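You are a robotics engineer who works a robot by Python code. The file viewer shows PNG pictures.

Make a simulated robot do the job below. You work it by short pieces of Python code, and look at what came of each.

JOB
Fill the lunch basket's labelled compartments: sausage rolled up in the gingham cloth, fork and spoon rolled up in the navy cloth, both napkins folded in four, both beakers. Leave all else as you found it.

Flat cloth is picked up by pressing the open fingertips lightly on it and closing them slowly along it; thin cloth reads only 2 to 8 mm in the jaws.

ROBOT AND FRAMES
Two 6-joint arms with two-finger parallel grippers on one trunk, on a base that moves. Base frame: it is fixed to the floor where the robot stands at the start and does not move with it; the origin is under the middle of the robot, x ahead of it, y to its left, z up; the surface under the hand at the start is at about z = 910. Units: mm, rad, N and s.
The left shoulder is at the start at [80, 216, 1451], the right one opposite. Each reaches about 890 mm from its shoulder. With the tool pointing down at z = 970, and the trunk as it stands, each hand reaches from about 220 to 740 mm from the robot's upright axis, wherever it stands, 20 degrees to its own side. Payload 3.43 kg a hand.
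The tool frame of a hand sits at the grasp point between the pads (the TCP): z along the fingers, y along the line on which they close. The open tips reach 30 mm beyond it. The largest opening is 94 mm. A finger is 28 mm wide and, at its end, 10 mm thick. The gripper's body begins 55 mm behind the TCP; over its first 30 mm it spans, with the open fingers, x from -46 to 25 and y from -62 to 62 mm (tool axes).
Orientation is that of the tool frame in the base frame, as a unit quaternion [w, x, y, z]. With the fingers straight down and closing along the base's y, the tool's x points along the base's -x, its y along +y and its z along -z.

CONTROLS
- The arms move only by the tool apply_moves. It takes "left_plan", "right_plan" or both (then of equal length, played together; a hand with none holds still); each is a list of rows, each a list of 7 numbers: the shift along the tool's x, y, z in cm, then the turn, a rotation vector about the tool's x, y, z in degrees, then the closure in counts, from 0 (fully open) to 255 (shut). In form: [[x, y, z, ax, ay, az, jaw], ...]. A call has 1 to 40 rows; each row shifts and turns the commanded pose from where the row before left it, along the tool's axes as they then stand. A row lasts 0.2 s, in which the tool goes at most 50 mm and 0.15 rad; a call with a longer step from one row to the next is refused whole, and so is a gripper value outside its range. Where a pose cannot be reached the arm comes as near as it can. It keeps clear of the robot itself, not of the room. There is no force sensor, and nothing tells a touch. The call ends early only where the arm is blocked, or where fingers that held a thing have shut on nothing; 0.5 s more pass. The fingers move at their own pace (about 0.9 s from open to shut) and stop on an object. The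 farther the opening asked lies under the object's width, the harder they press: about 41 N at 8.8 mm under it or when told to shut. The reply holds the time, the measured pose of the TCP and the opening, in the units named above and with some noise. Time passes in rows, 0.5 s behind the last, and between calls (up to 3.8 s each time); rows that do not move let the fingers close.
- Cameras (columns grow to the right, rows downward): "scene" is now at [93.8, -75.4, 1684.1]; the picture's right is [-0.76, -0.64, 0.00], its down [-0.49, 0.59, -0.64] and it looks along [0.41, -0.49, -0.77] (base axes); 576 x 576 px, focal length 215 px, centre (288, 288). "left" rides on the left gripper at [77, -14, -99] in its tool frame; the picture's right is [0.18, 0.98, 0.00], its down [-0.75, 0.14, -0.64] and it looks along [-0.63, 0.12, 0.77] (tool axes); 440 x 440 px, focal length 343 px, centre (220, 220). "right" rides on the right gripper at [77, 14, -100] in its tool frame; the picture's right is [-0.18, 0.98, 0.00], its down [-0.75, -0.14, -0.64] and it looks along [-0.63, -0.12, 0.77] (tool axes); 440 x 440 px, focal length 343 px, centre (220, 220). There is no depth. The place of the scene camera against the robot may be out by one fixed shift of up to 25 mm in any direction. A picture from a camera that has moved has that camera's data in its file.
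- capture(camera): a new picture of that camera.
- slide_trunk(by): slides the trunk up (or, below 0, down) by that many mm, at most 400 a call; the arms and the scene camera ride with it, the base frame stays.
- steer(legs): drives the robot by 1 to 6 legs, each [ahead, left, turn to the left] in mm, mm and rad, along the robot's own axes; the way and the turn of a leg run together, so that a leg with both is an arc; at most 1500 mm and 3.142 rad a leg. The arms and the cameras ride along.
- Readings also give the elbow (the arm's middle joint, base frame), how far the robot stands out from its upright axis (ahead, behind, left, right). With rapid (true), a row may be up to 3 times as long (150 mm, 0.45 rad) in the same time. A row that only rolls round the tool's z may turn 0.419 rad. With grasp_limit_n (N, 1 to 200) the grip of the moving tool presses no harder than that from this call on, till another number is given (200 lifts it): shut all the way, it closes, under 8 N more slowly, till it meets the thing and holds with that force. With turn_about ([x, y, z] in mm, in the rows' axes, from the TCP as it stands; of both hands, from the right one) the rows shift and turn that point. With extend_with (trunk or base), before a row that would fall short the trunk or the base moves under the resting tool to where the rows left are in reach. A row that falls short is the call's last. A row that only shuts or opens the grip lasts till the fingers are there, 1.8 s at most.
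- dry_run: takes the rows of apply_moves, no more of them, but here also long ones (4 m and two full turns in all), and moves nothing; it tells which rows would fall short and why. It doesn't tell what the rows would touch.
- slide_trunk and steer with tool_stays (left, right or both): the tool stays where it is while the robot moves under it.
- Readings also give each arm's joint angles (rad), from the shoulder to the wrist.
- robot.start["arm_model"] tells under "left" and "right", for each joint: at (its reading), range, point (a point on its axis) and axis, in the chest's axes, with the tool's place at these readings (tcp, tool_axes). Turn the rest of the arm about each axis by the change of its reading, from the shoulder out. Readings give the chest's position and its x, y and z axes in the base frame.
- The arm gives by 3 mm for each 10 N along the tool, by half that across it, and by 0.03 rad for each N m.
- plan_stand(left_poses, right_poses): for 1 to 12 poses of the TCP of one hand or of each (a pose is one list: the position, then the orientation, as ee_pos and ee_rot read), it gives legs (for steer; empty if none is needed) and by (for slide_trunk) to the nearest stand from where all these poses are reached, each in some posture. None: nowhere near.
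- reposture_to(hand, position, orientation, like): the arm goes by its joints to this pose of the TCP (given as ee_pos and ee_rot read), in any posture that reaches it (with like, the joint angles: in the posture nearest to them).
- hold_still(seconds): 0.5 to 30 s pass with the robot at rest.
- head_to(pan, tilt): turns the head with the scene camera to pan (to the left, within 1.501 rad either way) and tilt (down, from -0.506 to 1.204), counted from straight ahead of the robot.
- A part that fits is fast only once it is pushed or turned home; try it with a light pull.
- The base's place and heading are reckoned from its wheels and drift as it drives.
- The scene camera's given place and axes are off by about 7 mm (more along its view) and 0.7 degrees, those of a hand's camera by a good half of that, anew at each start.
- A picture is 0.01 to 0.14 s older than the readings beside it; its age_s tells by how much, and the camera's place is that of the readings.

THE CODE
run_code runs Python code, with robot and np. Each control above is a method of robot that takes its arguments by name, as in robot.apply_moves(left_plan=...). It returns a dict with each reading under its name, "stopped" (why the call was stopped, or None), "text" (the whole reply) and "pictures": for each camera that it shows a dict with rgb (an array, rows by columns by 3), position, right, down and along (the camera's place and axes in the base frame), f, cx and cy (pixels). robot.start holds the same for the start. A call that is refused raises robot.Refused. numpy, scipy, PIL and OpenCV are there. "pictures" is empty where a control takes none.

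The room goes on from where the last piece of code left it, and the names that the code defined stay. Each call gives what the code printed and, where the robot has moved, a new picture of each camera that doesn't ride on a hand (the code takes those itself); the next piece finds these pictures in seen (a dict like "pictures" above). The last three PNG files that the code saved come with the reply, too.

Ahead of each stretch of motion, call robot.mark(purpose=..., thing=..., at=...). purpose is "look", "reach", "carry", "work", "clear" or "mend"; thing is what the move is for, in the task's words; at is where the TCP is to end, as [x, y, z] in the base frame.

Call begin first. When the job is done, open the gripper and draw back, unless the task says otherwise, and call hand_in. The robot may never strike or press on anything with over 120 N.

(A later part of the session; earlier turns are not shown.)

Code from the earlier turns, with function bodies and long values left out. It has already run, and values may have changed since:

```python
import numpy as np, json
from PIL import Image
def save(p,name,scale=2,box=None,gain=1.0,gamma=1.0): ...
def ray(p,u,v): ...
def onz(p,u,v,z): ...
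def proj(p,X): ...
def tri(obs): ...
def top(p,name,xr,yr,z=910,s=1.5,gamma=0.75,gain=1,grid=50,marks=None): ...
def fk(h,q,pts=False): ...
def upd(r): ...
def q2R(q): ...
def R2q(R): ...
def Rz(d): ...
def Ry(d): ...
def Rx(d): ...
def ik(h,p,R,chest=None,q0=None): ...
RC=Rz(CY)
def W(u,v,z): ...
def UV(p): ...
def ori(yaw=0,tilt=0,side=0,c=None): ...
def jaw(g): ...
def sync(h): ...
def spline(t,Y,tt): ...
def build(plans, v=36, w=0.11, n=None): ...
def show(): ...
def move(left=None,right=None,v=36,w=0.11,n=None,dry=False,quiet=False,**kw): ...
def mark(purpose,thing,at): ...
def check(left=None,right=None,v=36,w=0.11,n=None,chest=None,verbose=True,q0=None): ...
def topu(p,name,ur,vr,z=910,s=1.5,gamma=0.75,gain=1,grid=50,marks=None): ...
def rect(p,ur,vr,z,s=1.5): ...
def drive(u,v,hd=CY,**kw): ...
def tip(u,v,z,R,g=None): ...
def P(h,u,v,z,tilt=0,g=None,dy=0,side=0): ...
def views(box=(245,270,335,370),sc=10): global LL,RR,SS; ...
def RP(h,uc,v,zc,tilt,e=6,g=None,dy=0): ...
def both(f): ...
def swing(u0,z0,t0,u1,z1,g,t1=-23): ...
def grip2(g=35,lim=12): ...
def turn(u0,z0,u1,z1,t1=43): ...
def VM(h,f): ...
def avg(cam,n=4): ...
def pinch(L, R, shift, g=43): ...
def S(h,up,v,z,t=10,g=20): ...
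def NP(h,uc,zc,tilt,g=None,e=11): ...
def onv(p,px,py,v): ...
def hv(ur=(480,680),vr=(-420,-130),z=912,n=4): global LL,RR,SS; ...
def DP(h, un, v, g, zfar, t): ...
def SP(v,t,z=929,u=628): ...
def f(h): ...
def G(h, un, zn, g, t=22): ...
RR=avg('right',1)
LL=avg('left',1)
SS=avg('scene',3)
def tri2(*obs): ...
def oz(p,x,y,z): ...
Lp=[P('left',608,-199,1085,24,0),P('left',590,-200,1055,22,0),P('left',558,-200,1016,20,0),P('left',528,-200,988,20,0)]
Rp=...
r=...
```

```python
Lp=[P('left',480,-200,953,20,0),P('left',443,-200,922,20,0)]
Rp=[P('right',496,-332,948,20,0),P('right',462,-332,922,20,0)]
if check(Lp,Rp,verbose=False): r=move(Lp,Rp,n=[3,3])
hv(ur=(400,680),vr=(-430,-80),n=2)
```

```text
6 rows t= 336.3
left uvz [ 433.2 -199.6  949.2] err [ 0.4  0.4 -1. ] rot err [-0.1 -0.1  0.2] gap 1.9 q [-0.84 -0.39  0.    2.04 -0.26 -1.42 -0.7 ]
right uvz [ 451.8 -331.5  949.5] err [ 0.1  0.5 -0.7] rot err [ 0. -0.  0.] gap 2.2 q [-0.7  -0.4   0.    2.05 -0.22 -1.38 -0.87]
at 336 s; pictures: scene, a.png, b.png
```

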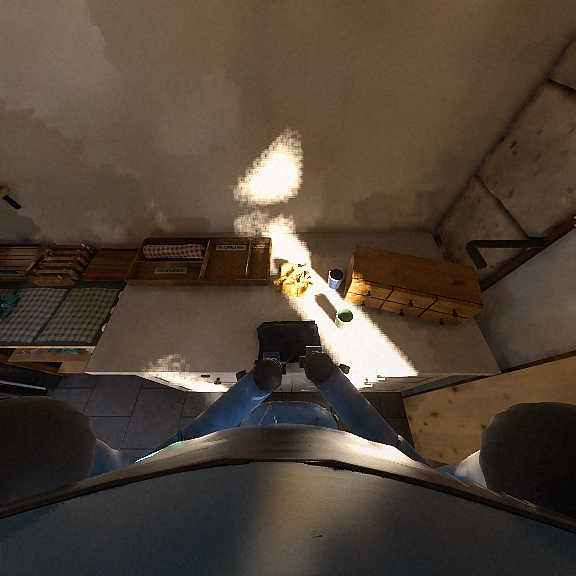

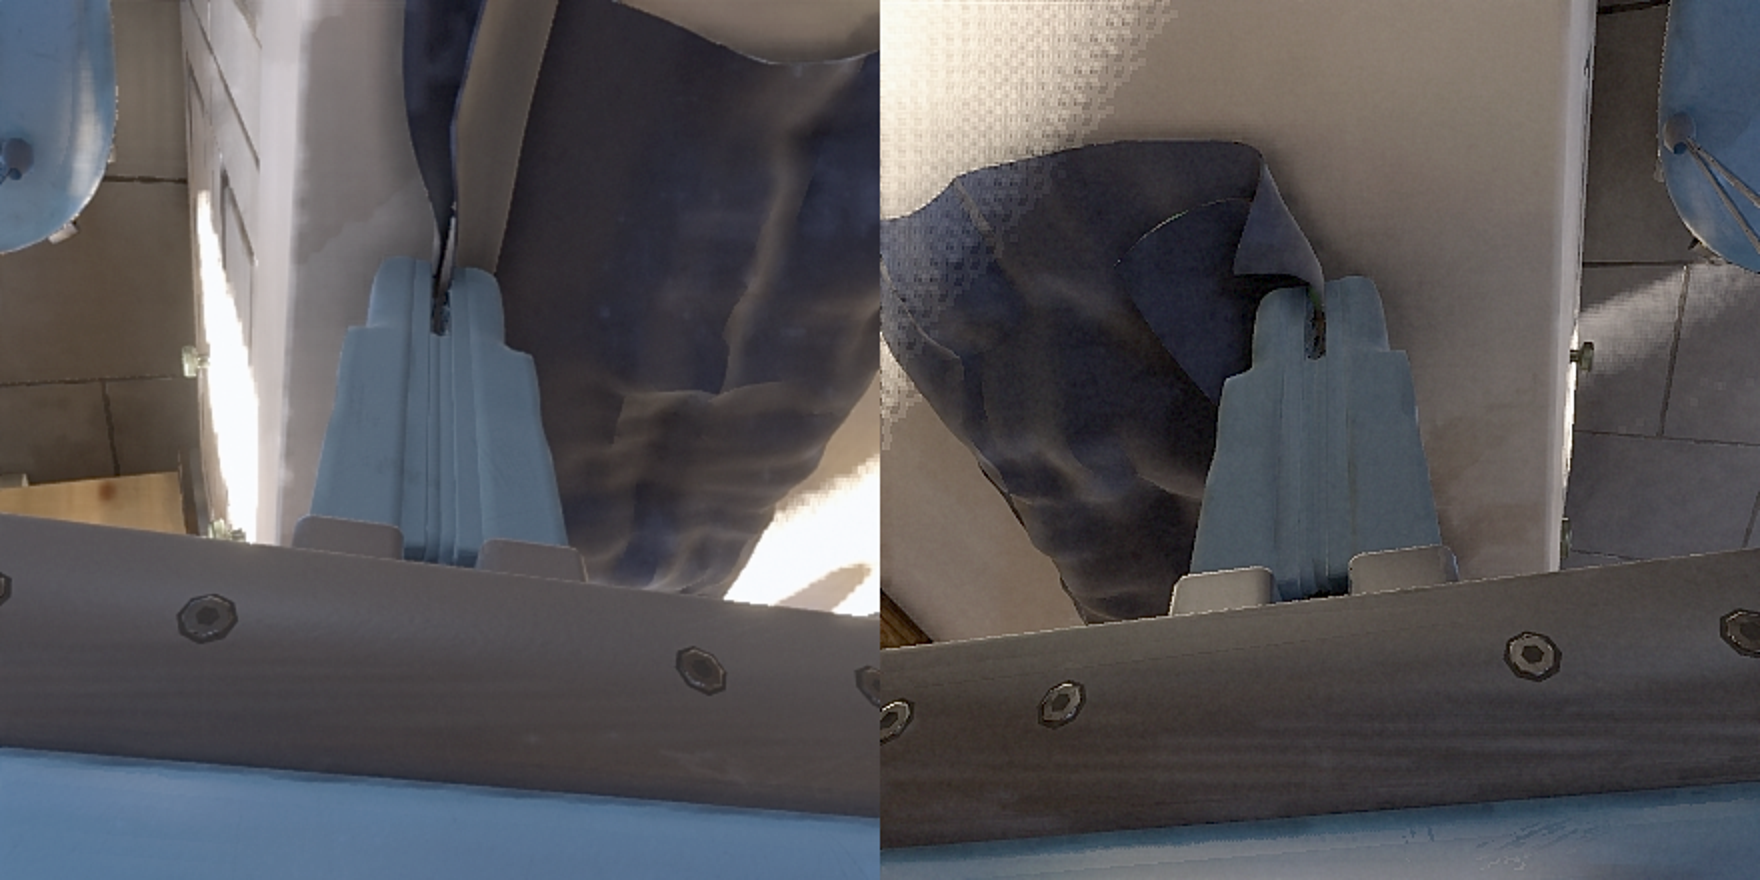

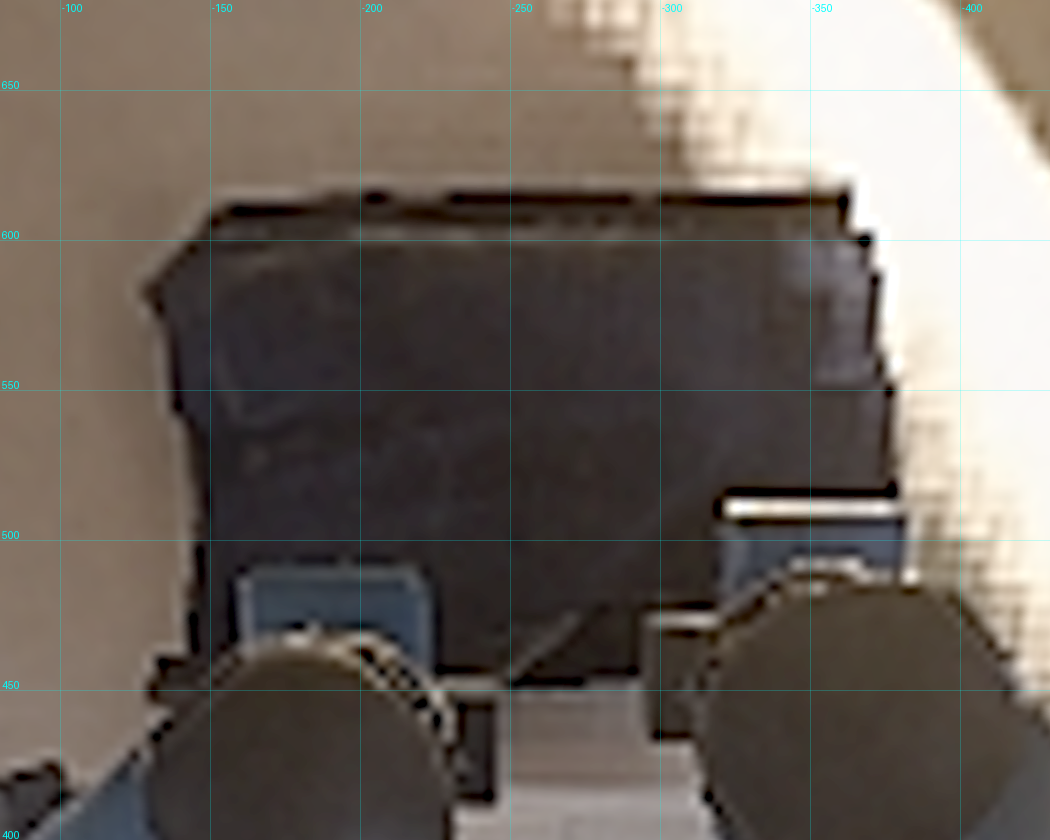

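```python
mark('reach','fork and spoon in the navy cloth',W(566,-222,975))
Lp=[P('left',441,-200,923,20,18),P('left',428,-201,962,17,26),P('left',500,-212,972,7,46),P('left',565,-222,948,0,54)]
Rp=[P('right',460,-332,923,20,18),P('right',447,-336,964,17,26),P('right',490,-365,985,10,36),P('right',535,-385,992,6,43)]
if check(Lp,Rp,verbose=False): r=move(Lp,Rp,n=[3,2,3,3])
hv(ur=(400,680),vr=(-430,-80),n=3)
topu(LL,'c.png',(480,650),(-380,-130),z=920,s=4,gamma=.5,grid=20)
```

```text
11 rows t= 339.5
left uvz [ 566.  -221.7  977.2] err [ 1.   0.3 -0.8] rot err [-0.2  0.   0.1] gap 54.4 q [-0.48  0.1   0.    1.7   0.   -1.8  -1.08]
right uvz [ 532.6 -384.6 1021.6] err [ 0.7  0.4 -0.2] rot err [-0.1 -0.   0.1] gap 42.9 q [-0.28 -0.11  0.    2.07 -0.03 -1.86 -1.31]
at 340 s; pictures: scene, a.png, b.png, c.png
```

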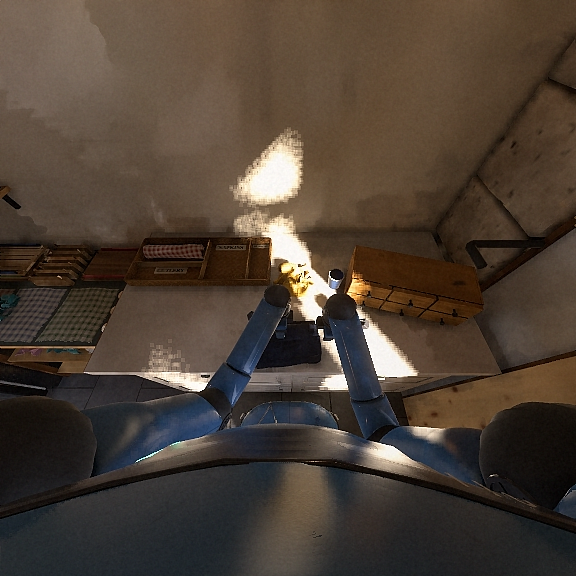

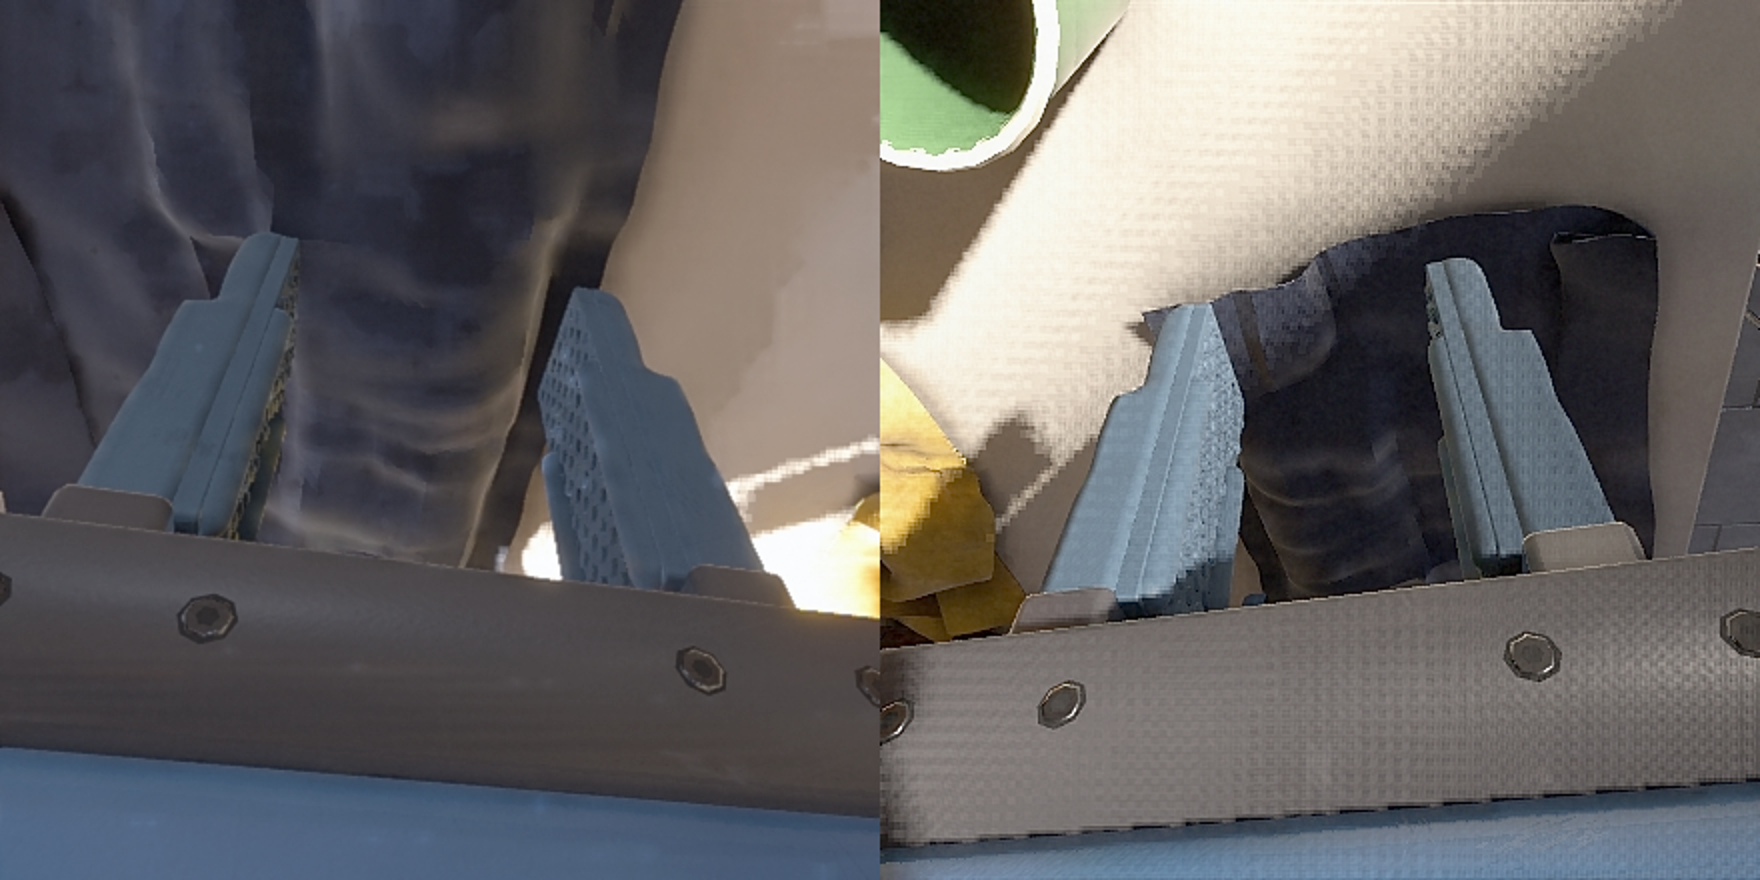

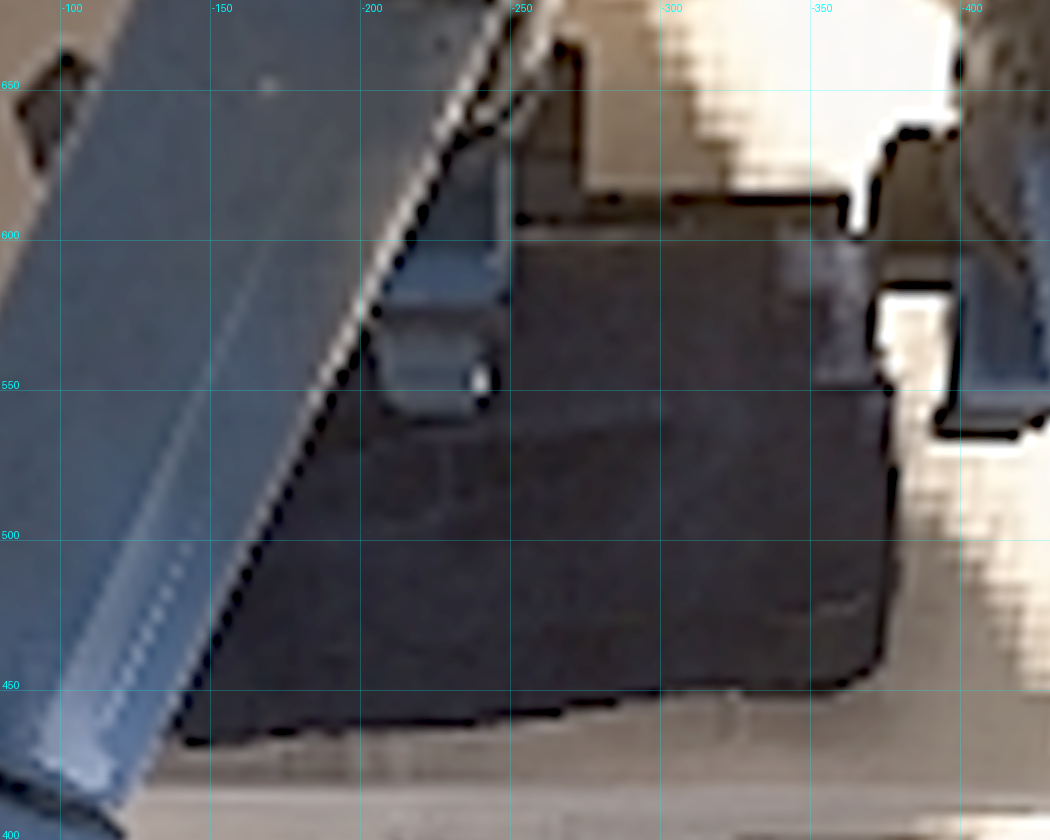

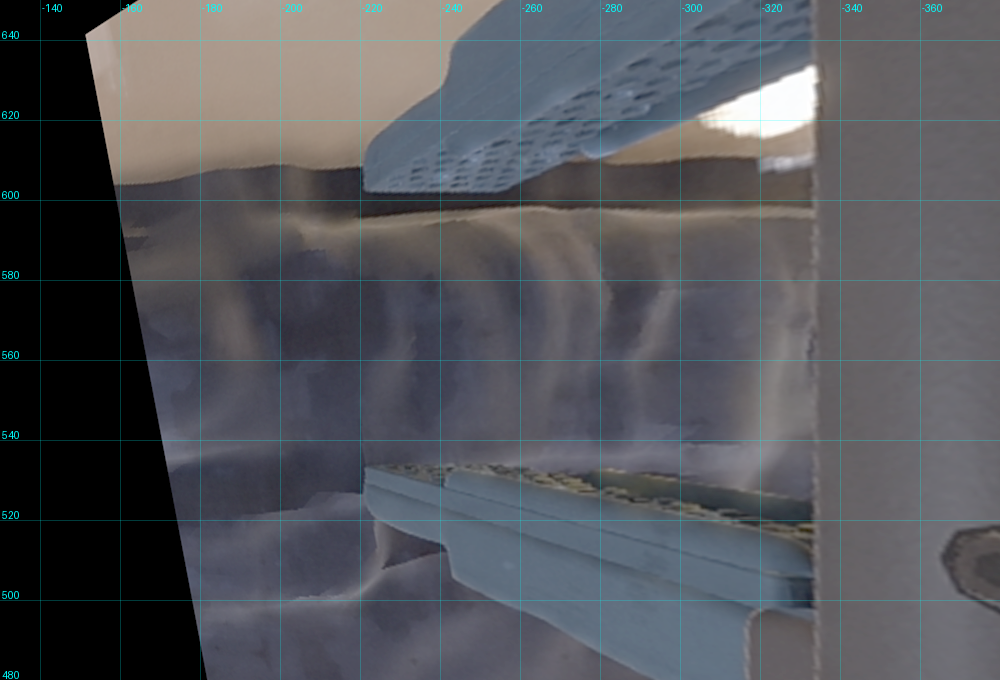

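```python
mark('reach','fork and spoon in the navy cloth',W(566,-222,942))
r=move([P('left',567,-220,924,0,52),P('left',567,-220,911.8,0,52)],None,n=[2,3])
r=move([P('left',564,-220,911.8,0,30),P('left',564,-220,911.8,0,0)],None,n=[4,2],grasp_limit_n=22)
mark('work','fork and spoon in the navy cloth',W(560,-222,965))
r=move([P('left',562,-220,932,0,0)],None,n=[3])
hv(ur=(400,680),vr=(-430,-80),n=3)
```

```text
5 rows t= 340.7
left uvz [ 567.8 -219.9  942.6] err [0.8 0.1 0.8] rot err [-0.2 -0.1  0.1] gap 51.4 q [-0.48  0.1   0.    1.59  0.   -1.69 -1.09]
right uvz [ 531.8 -384.5 1022. ] err [-0.1  0.5  0.2] rot err [-0.2 -0.1  0.2] gap 42.9 q [-0.28 -0.11  0.    2.07 -0.03 -1.86 -1.31]
STOPPED stopped in row 4 (left hand): the arm was blocked; the commanded pose is now the measured one
time_s: 342.8
left_ee_pos: [531.7, -298.0, 947.3]
left_ee_rot: [0.007, 0.755, 0.655, 0.001]
left_finger_gap: 30.0
left_joint angles: [-0.482, 0.096, 0.0, 1.614, 0.0, -1.695, -1.084]
left_elbow: [270.0, -108.0, 1146.0]
right_ee_pos: [473.8, -455.0, 1021.6]
right_ee_rot: [0.034, -0.656, 0.753, -0.04]
right_finger_gap: 42.9
right_joint angles: [-0.283, -0.108, 0.0, 2.072, -0.031, -1.862, -1.309]
right_elbow: [147.0, -493.0, 1139.0]
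left joints allow a turn about the tool's z of: [1.92, -4.014]
trunk travel left (down, up): [-835.0, 5.0]
robot x, y, heading: [97.1, -266.2, -0.149]
stands out: [480.0, 370.0, 350.0, 370.0]
chest position: [102.8, -268.3, 1502.6]
chest axes: [[0.9893, -0.1457, -0.0007], [0.1457, 0.9893, 0.0001], [0.0007, -0.0002, 1.0]]
head pan, tilt: [0.0, 1.0]
stopped in row 4 (left hand): the arm was blocked; the commanded pose is now the measured one
left uvz [ 568.  -221.1  947.3] err [ 4.  -1.1  5.5] rot err [-0.5 -0.6 -0.1] gap 30.0 q [-0.48  0.1   0.    1.61  0.   -1.7  -1.08]
right uvz [ 532.5 -384.6 1021.6] err [ 0.6  0.4 -0.2] rot err [-0.1 -0.   0.1] gap 42.9 q [-0.28 -0.11  0.    2.07 -0.03 -1.86 -1.31]
6 rows t= 342.8
left uvz [ 568.  -221.1  947.3] err [0. 0. 0.] rot err [0. 0. 0.] gap 30.0 q [-0.48  0.1   0.    1.61  0.   -1.7  -1.08]
right uvz [ 532.5 -384.6 1021.6] err [ 0.6  0.4 -0.2] rot err [-0.1 -0.   0.1] gap 42.9 q [-0.28 -0.11  0.    2.07 -0.03 -1.86 -1.31]
3 rows t= 343.8
left uvz [ 561.3 -220.3  962.3] err [-0.7 -0.3  0.3] rot err [ 0.2 -0.  -0.1] gap 17.8 q [-0.49  0.09  0.    1.67 -0.   -1.76 -1.08]
right uvz [ 532.  -384.5 1021.9] err [0.1 0.5 0.1] rot err [-0.1 -0.   0.1] gap 42.9 q [-0.28 -0.11  0.    2.07 -0.03 -1.86 -1.31]
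at 344 s; pictures: scene, a.png, b.png
```

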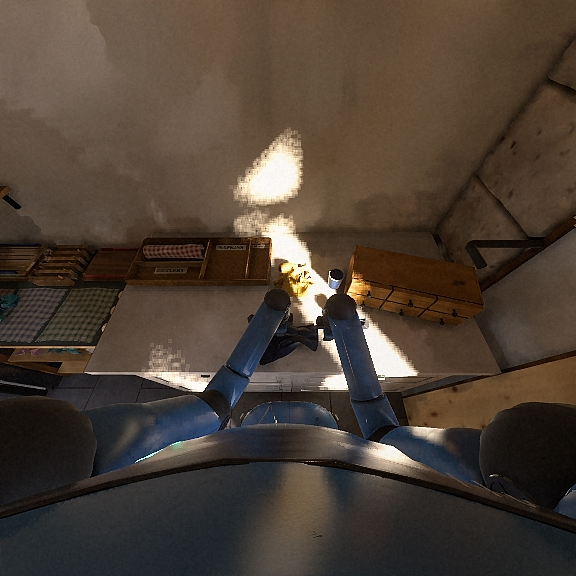

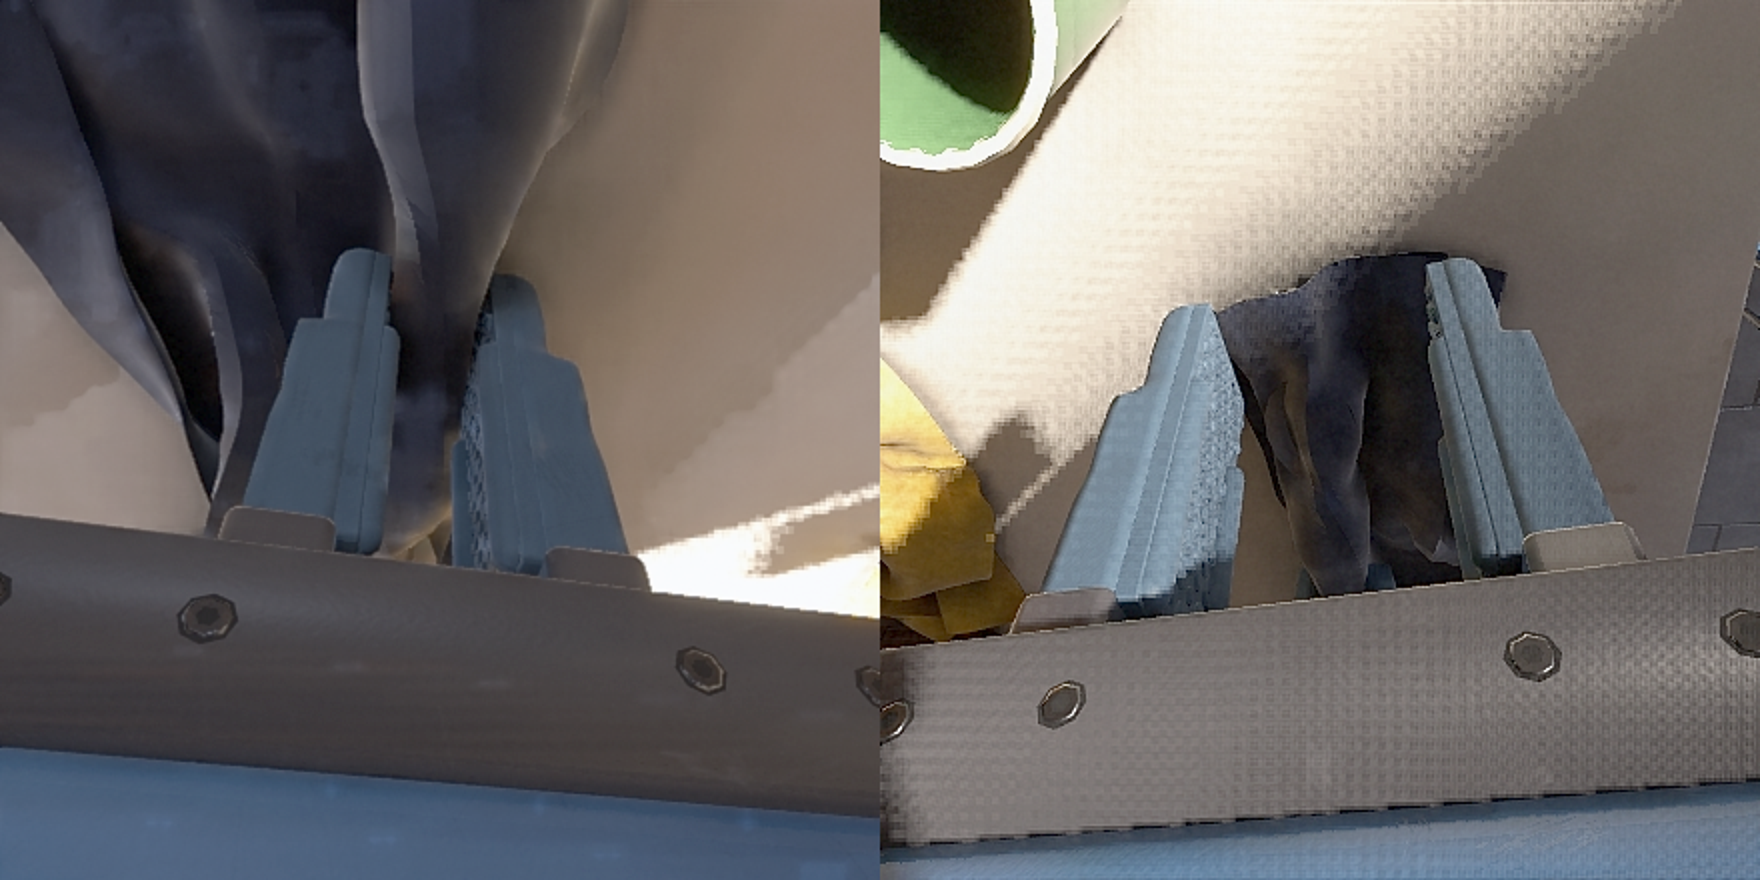

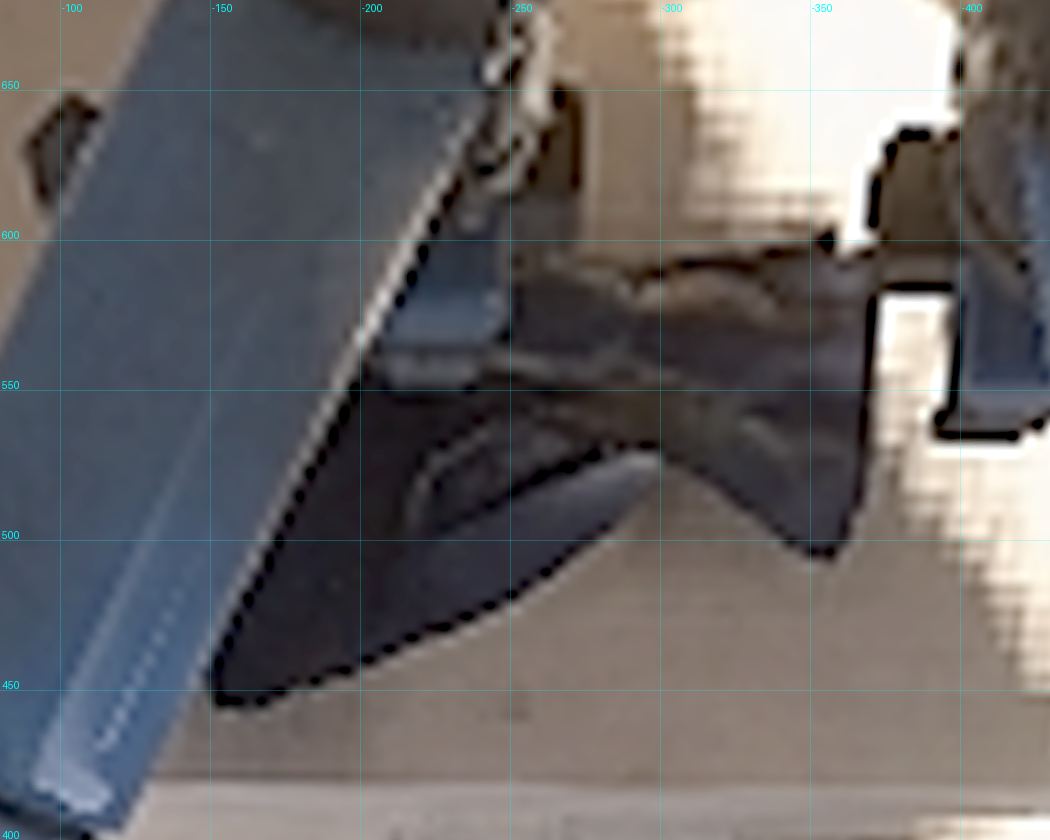

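```python
RR=avg('right',6);LL=avg('left',6);SS=avg('scene',10)
save(RR,'a.png',5,box=(130,100,330,310),gamma=.5)
save(LL,'b.png',3,box=(0,0,340,300),gamma=.5)
topu(SS,'c.png',(420,640),(-400,-120),z=912,s=4,gamma=.5,grid=1000)
```

```text
at 344 s; pictures: a.png, b.png, c.png
```

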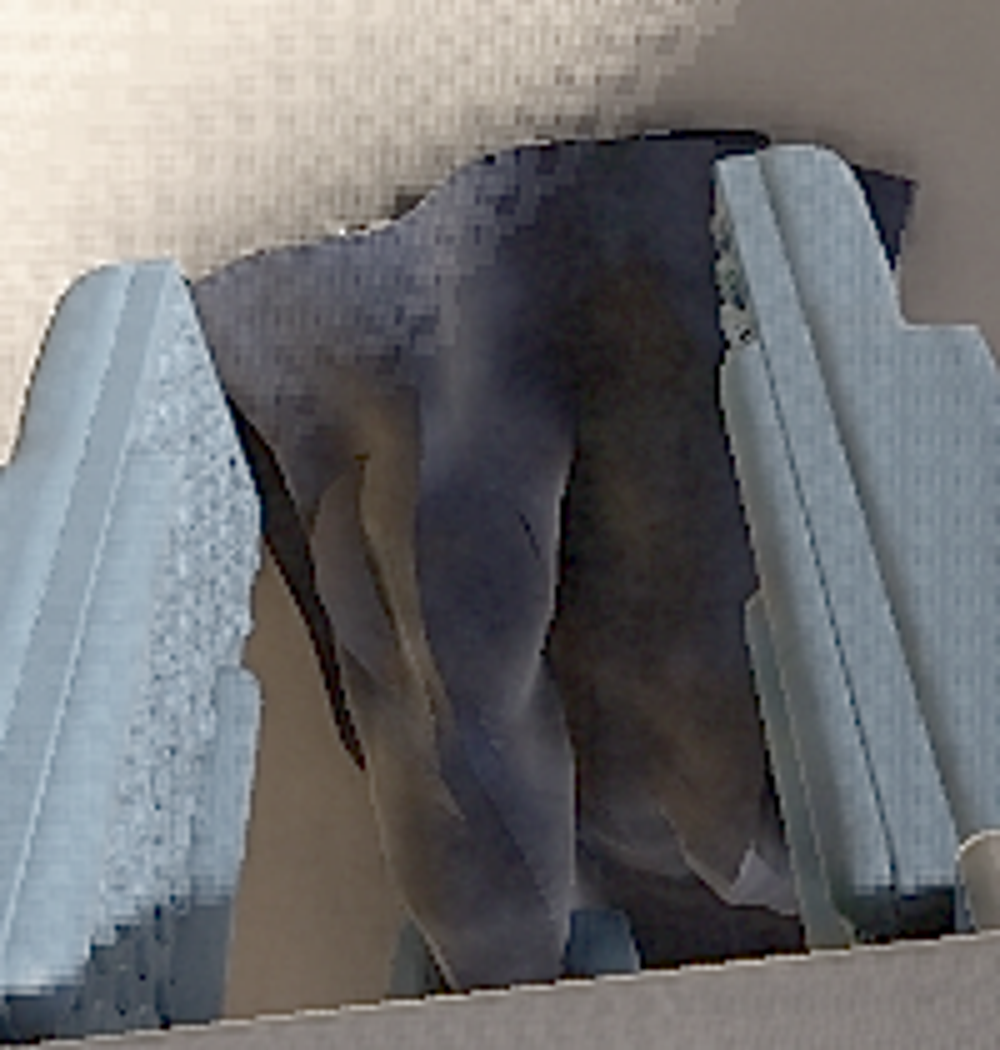

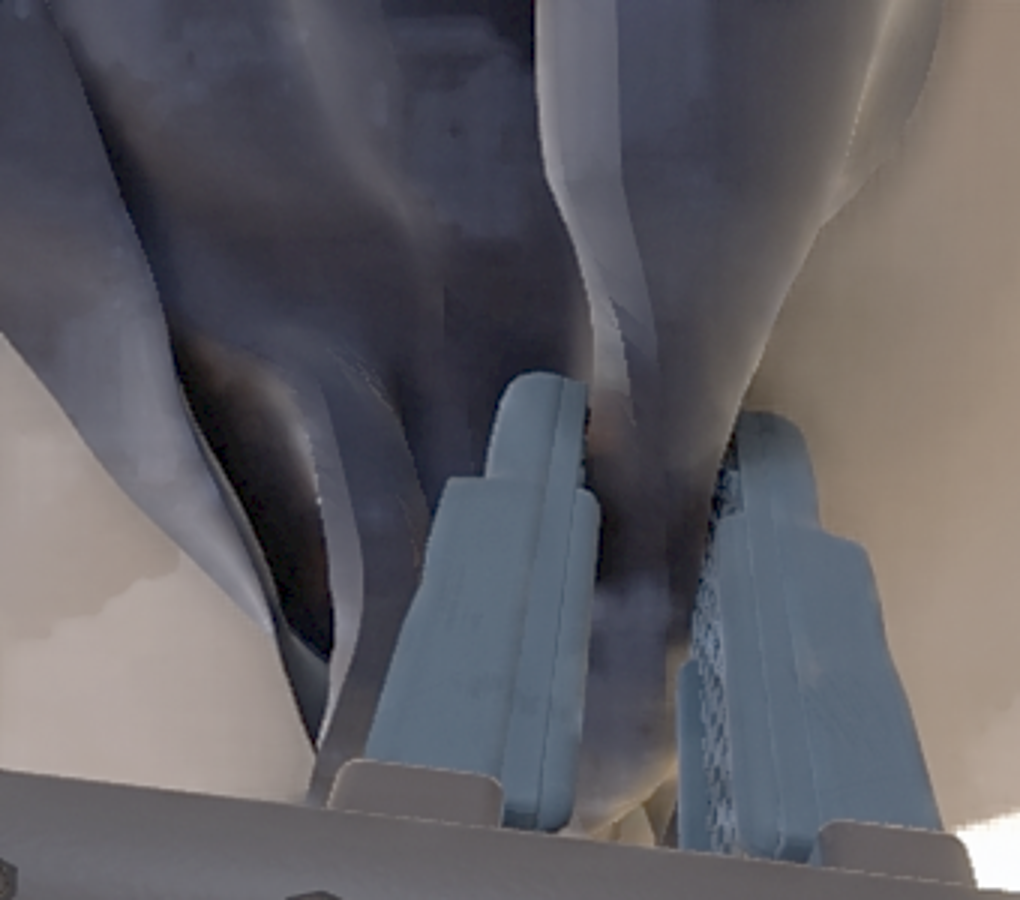

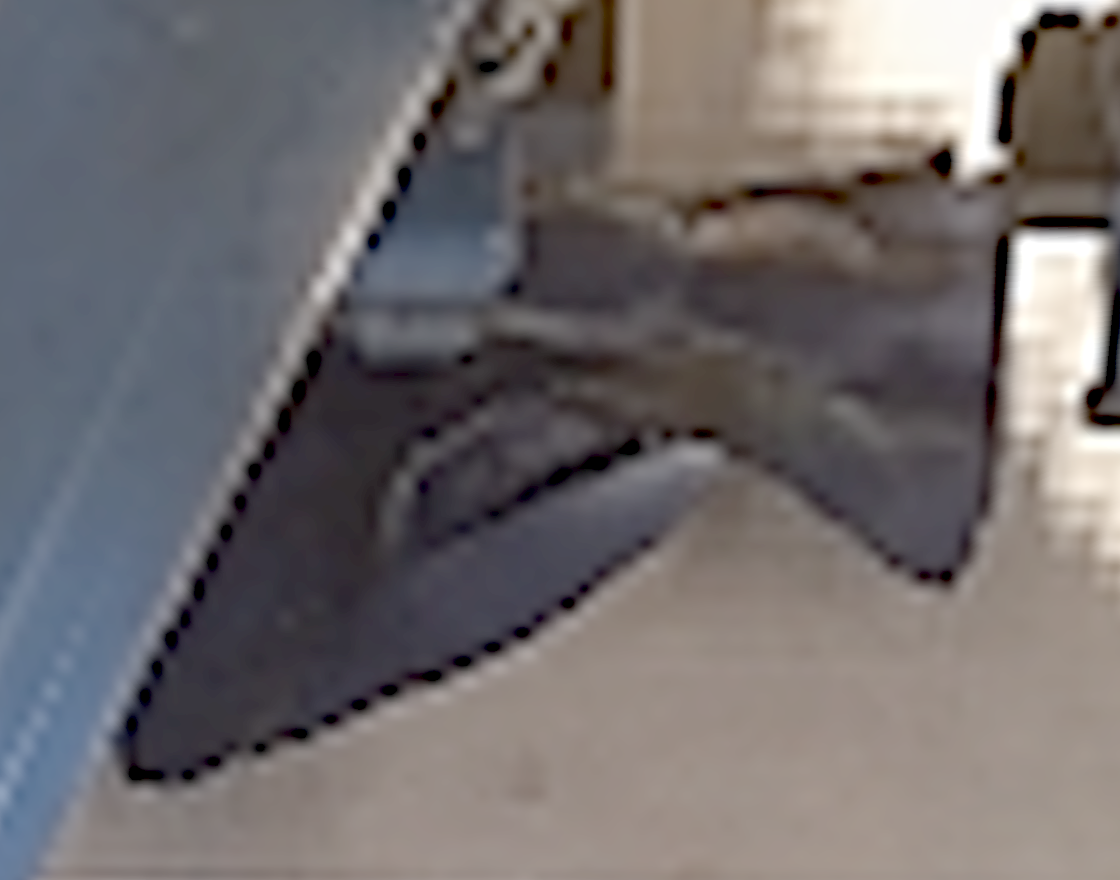

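```python
r=move([P('left',562,-220,965,0,0)],[P('right',520,-440,1005,25,43,0,0)],n=[6])
RR=avg('right',4);LL=avg('left',4);SS=avg('scene',10)
save(RR,'a.png',2.5,gamma=.5)
save(LL,'b.png',2.5,gamma=.5)
topu(SS,'c.png',(440,660),(-400,-120),z=912,s=4,gamma=.5,grid=1000)
```

```text
6 rows t= 345.4
left uvz [ 561.4 -220.2  995.6] err [-0.6 -0.2  0.6] rot err [ 0.   0.  -0.1] gap 17.8 q [-0.49  0.1   0.    1.76  0.   -1.86 -1.08]
right uvz [ 507.6 -439.3 1033. ] err [0.3 0.7 0.8] rot err [-0.   0.2  0.3] gap 42.9 q [-0.14 -0.4   0.    2.29 -0.05 -1.46 -1.45]
at 345 s; pictures: scene, a.png, b.png, c.png
```

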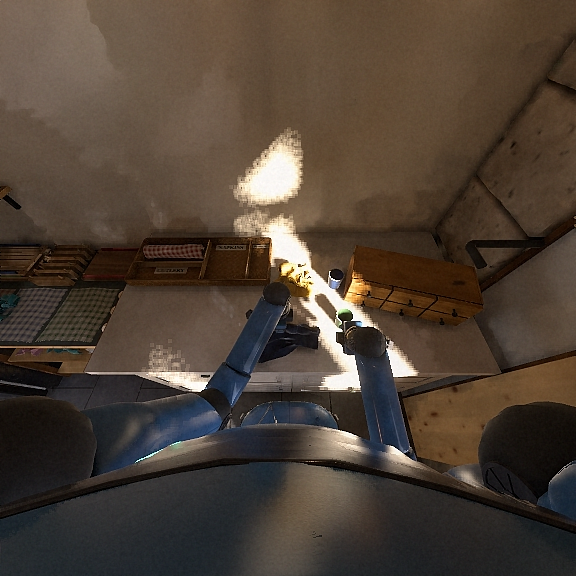

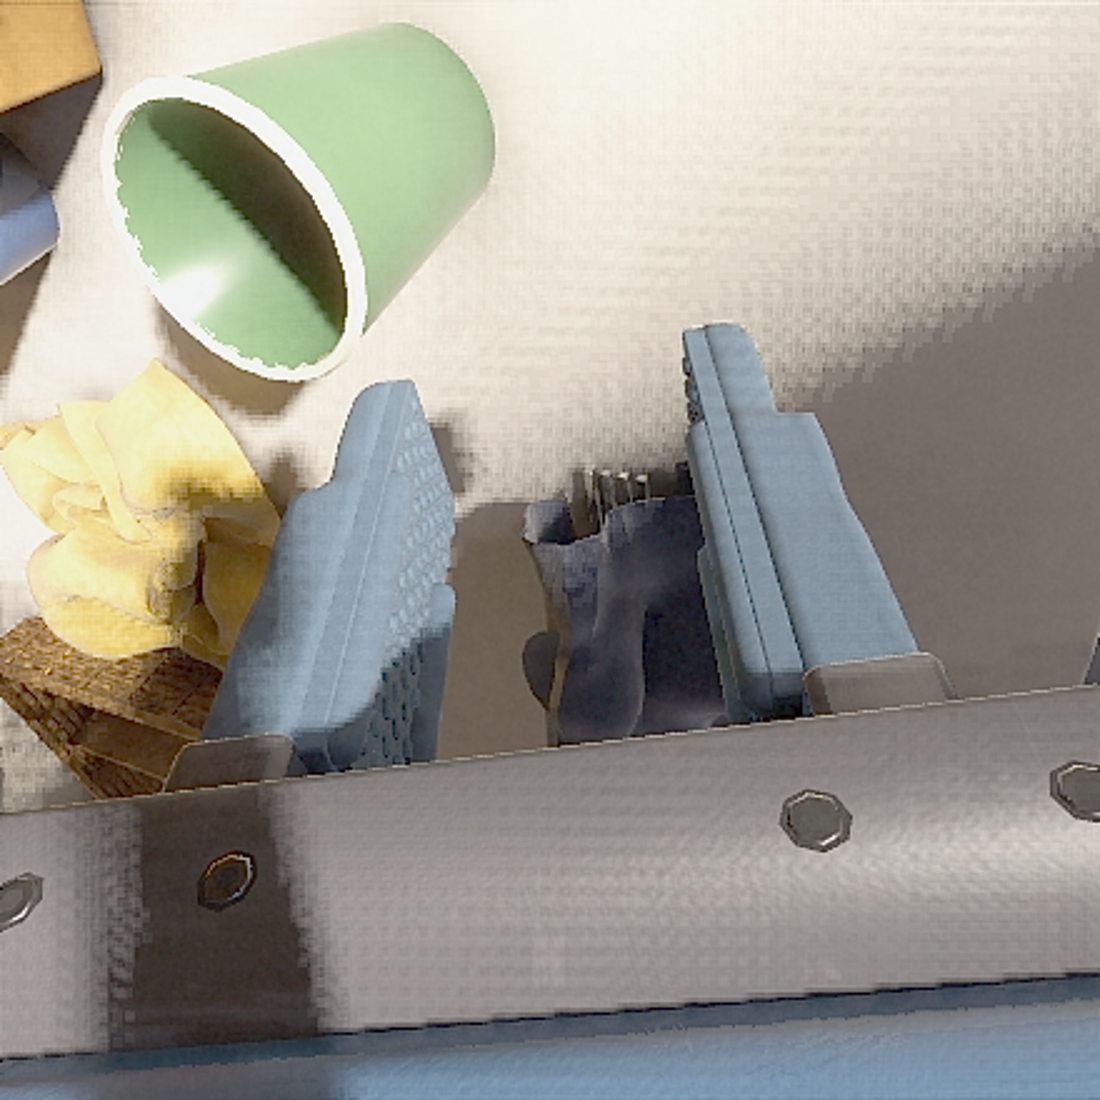

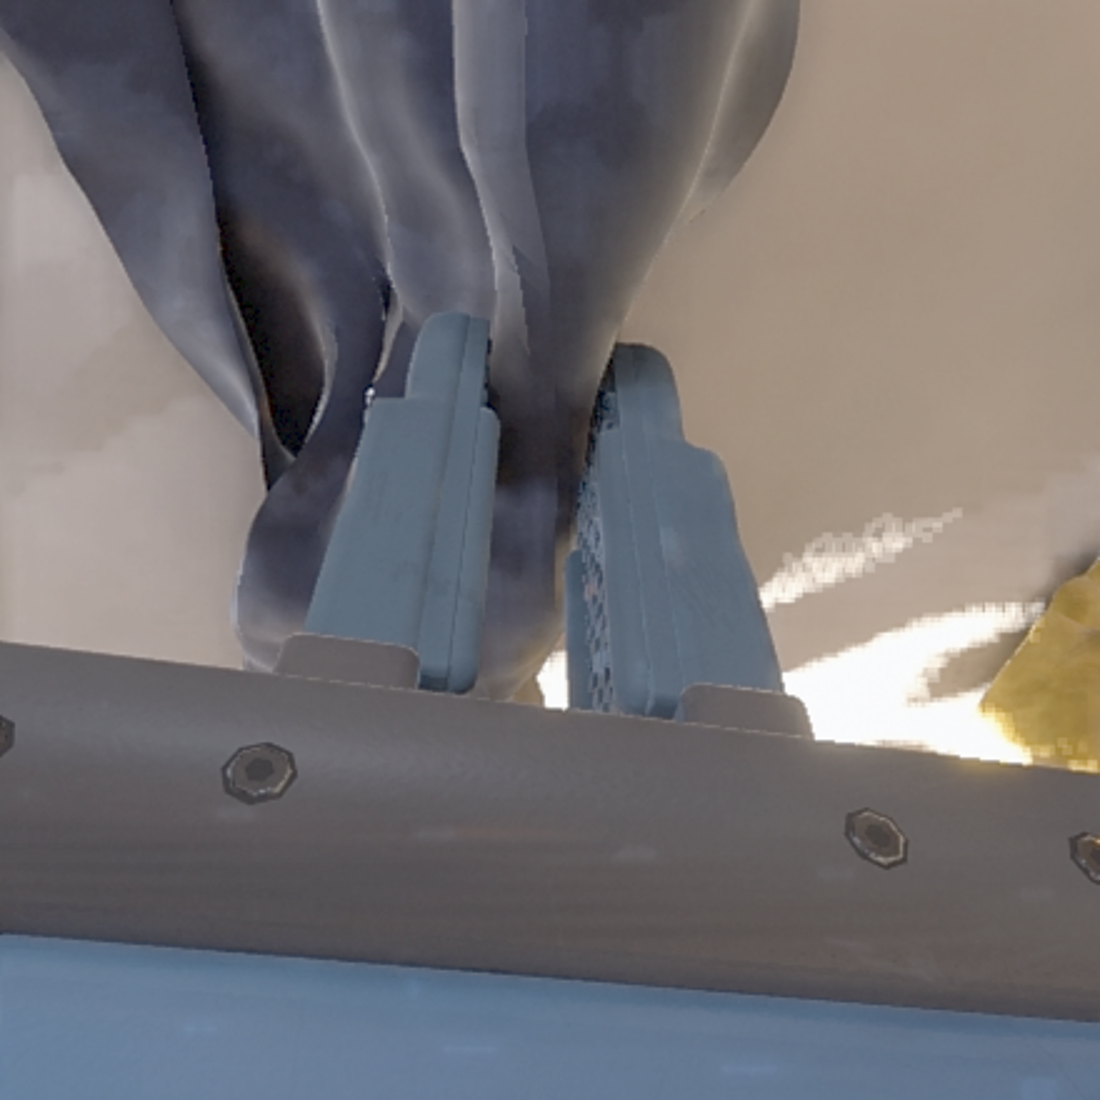

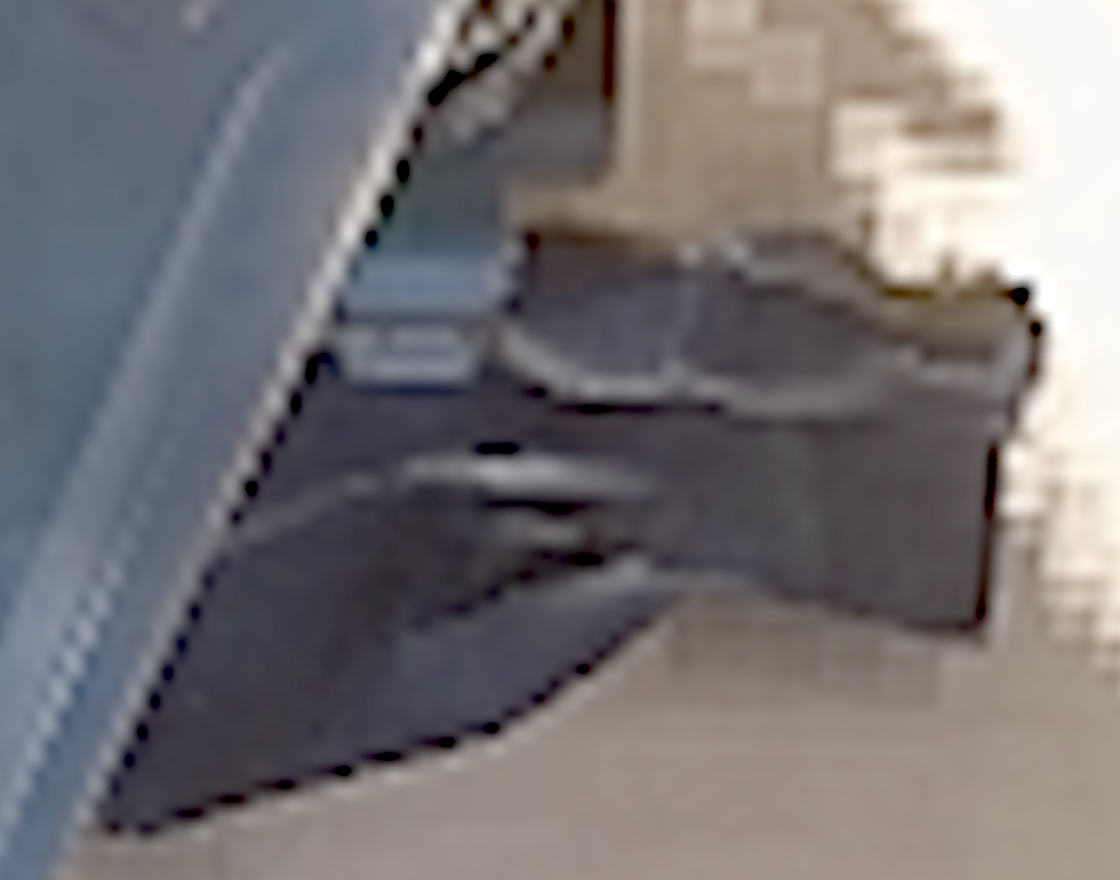

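```python
for x,y in((590,472),(645,476),(612,500)): print(oz(RR,x/2.5,y/2.5,916),oz(RR,x/2.5,y/2.5,925))
for z in(920,945,965,975): print(z,oz(RR,530/2.5,665/2.5,z))
save(RR,'a.png',10,box=(195,170,300,305),gamma=.5)
print(RC.T@np.array(RR['position']))
```

```text
[ 564.9 -358.5  916. ] [ 560.  -365.7  925. ]
[ 545.7 -359.5  916. ] [ 541.7 -366.6  925. ]
[ 558.7 -347.9  916. ] [ 554.  -355.5  925. ]
920 [ 607.6 -255.6  920. ]
945 [ 588.2 -288.8  945. ]
965 [ 572.8 -315.5  965. ]
975 [ 565.  -328.8  975. ]
[ 454.36933048 -519.31154487 1118.15795235]
at 345 s; pictures: a.png
```

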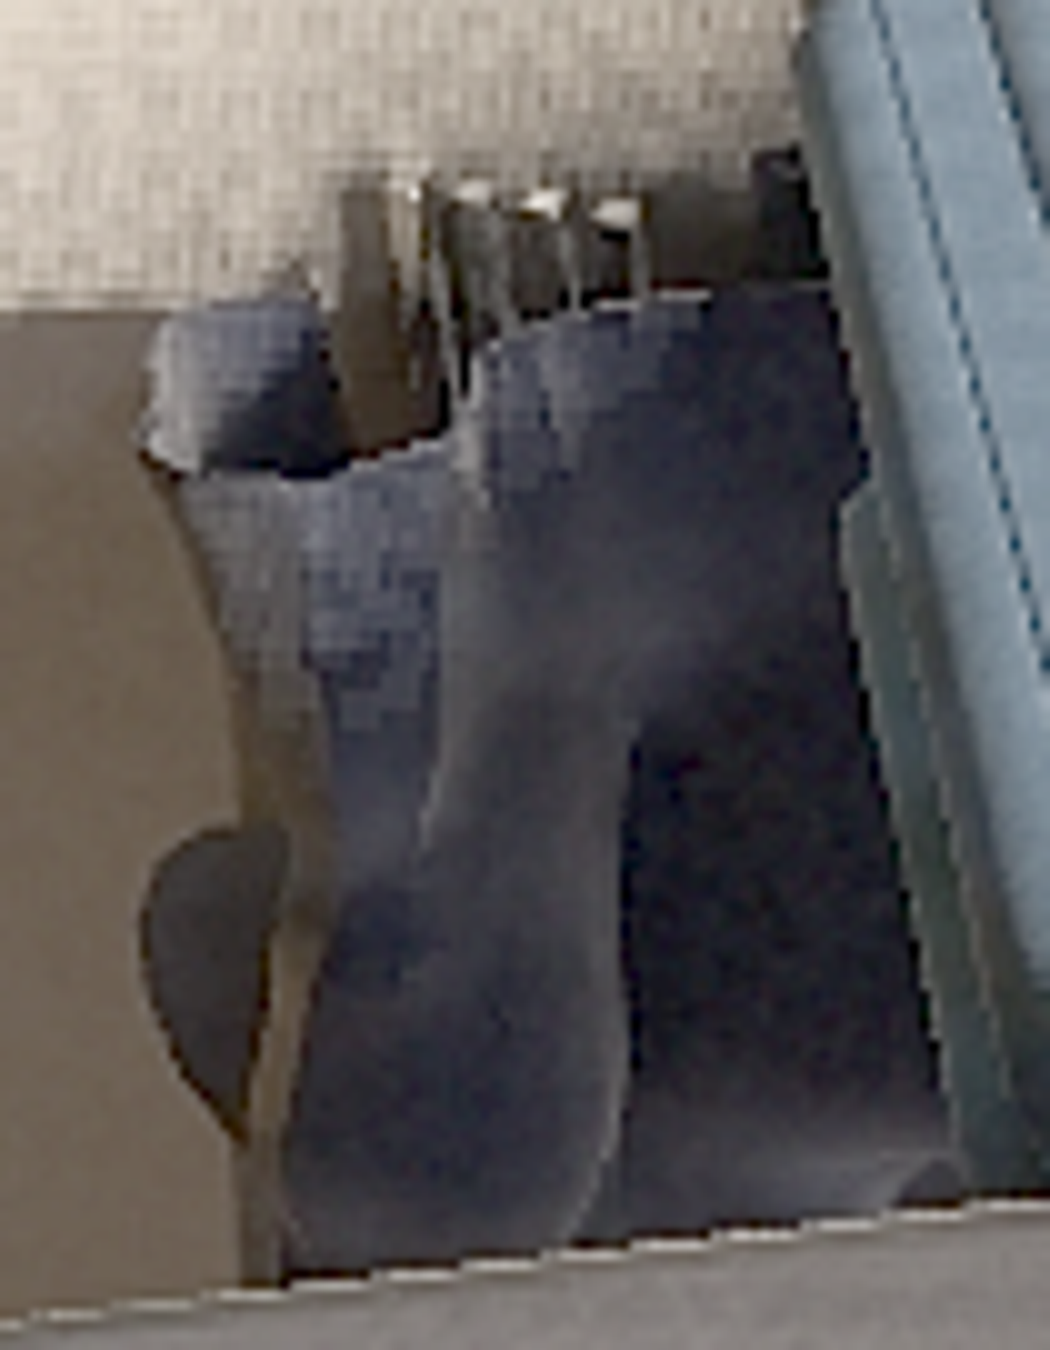

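```python
mark('mend','spoon in the navy cloth',W(585,-220,1080))
Lp=[P('left',570,-220,1010,8,0),P('left',590,-220,1055,16,0)]
Rp=[P('right',530,-450,1020,25,43,0,0),P('right',548,-462,1040,25,43,0,0)]
if check(Lp,Rp,verbose=False): r=move(Lp,Rp,n=[4,4])
RR=avg('right',2);LL=avg('left',2);SS=avg('scene',6)
save(RR,'a.png',2.5,gamma=.5)
save(LL,'b.png',2.5,gamma=.5)
topu(SS,'c.png',(480,720),(-420,-120),z=912,s=4,gamma=.5,grid=1000)
```

```text
8 rows t= 347.3
left uvz [ 581.7 -220.1 1085. ] err [-0.  -0.1  1.2] rot err [-0.1 -0.  -0.1] gap 17.8 q [-0.53  0.09  0.    2.05 -0.15 -1.88 -1.09]
right uvz [ 535.6 -461.5 1067.8] err [0.3 0.5 0.6] rot err [ 0.  -0.2  0.3] gap 42.9 q [-0.03 -0.29  0.    2.33 -0.01 -1.59 -1.56]
at 348 s; pictures: scene, a.png, b.png, c.png
```

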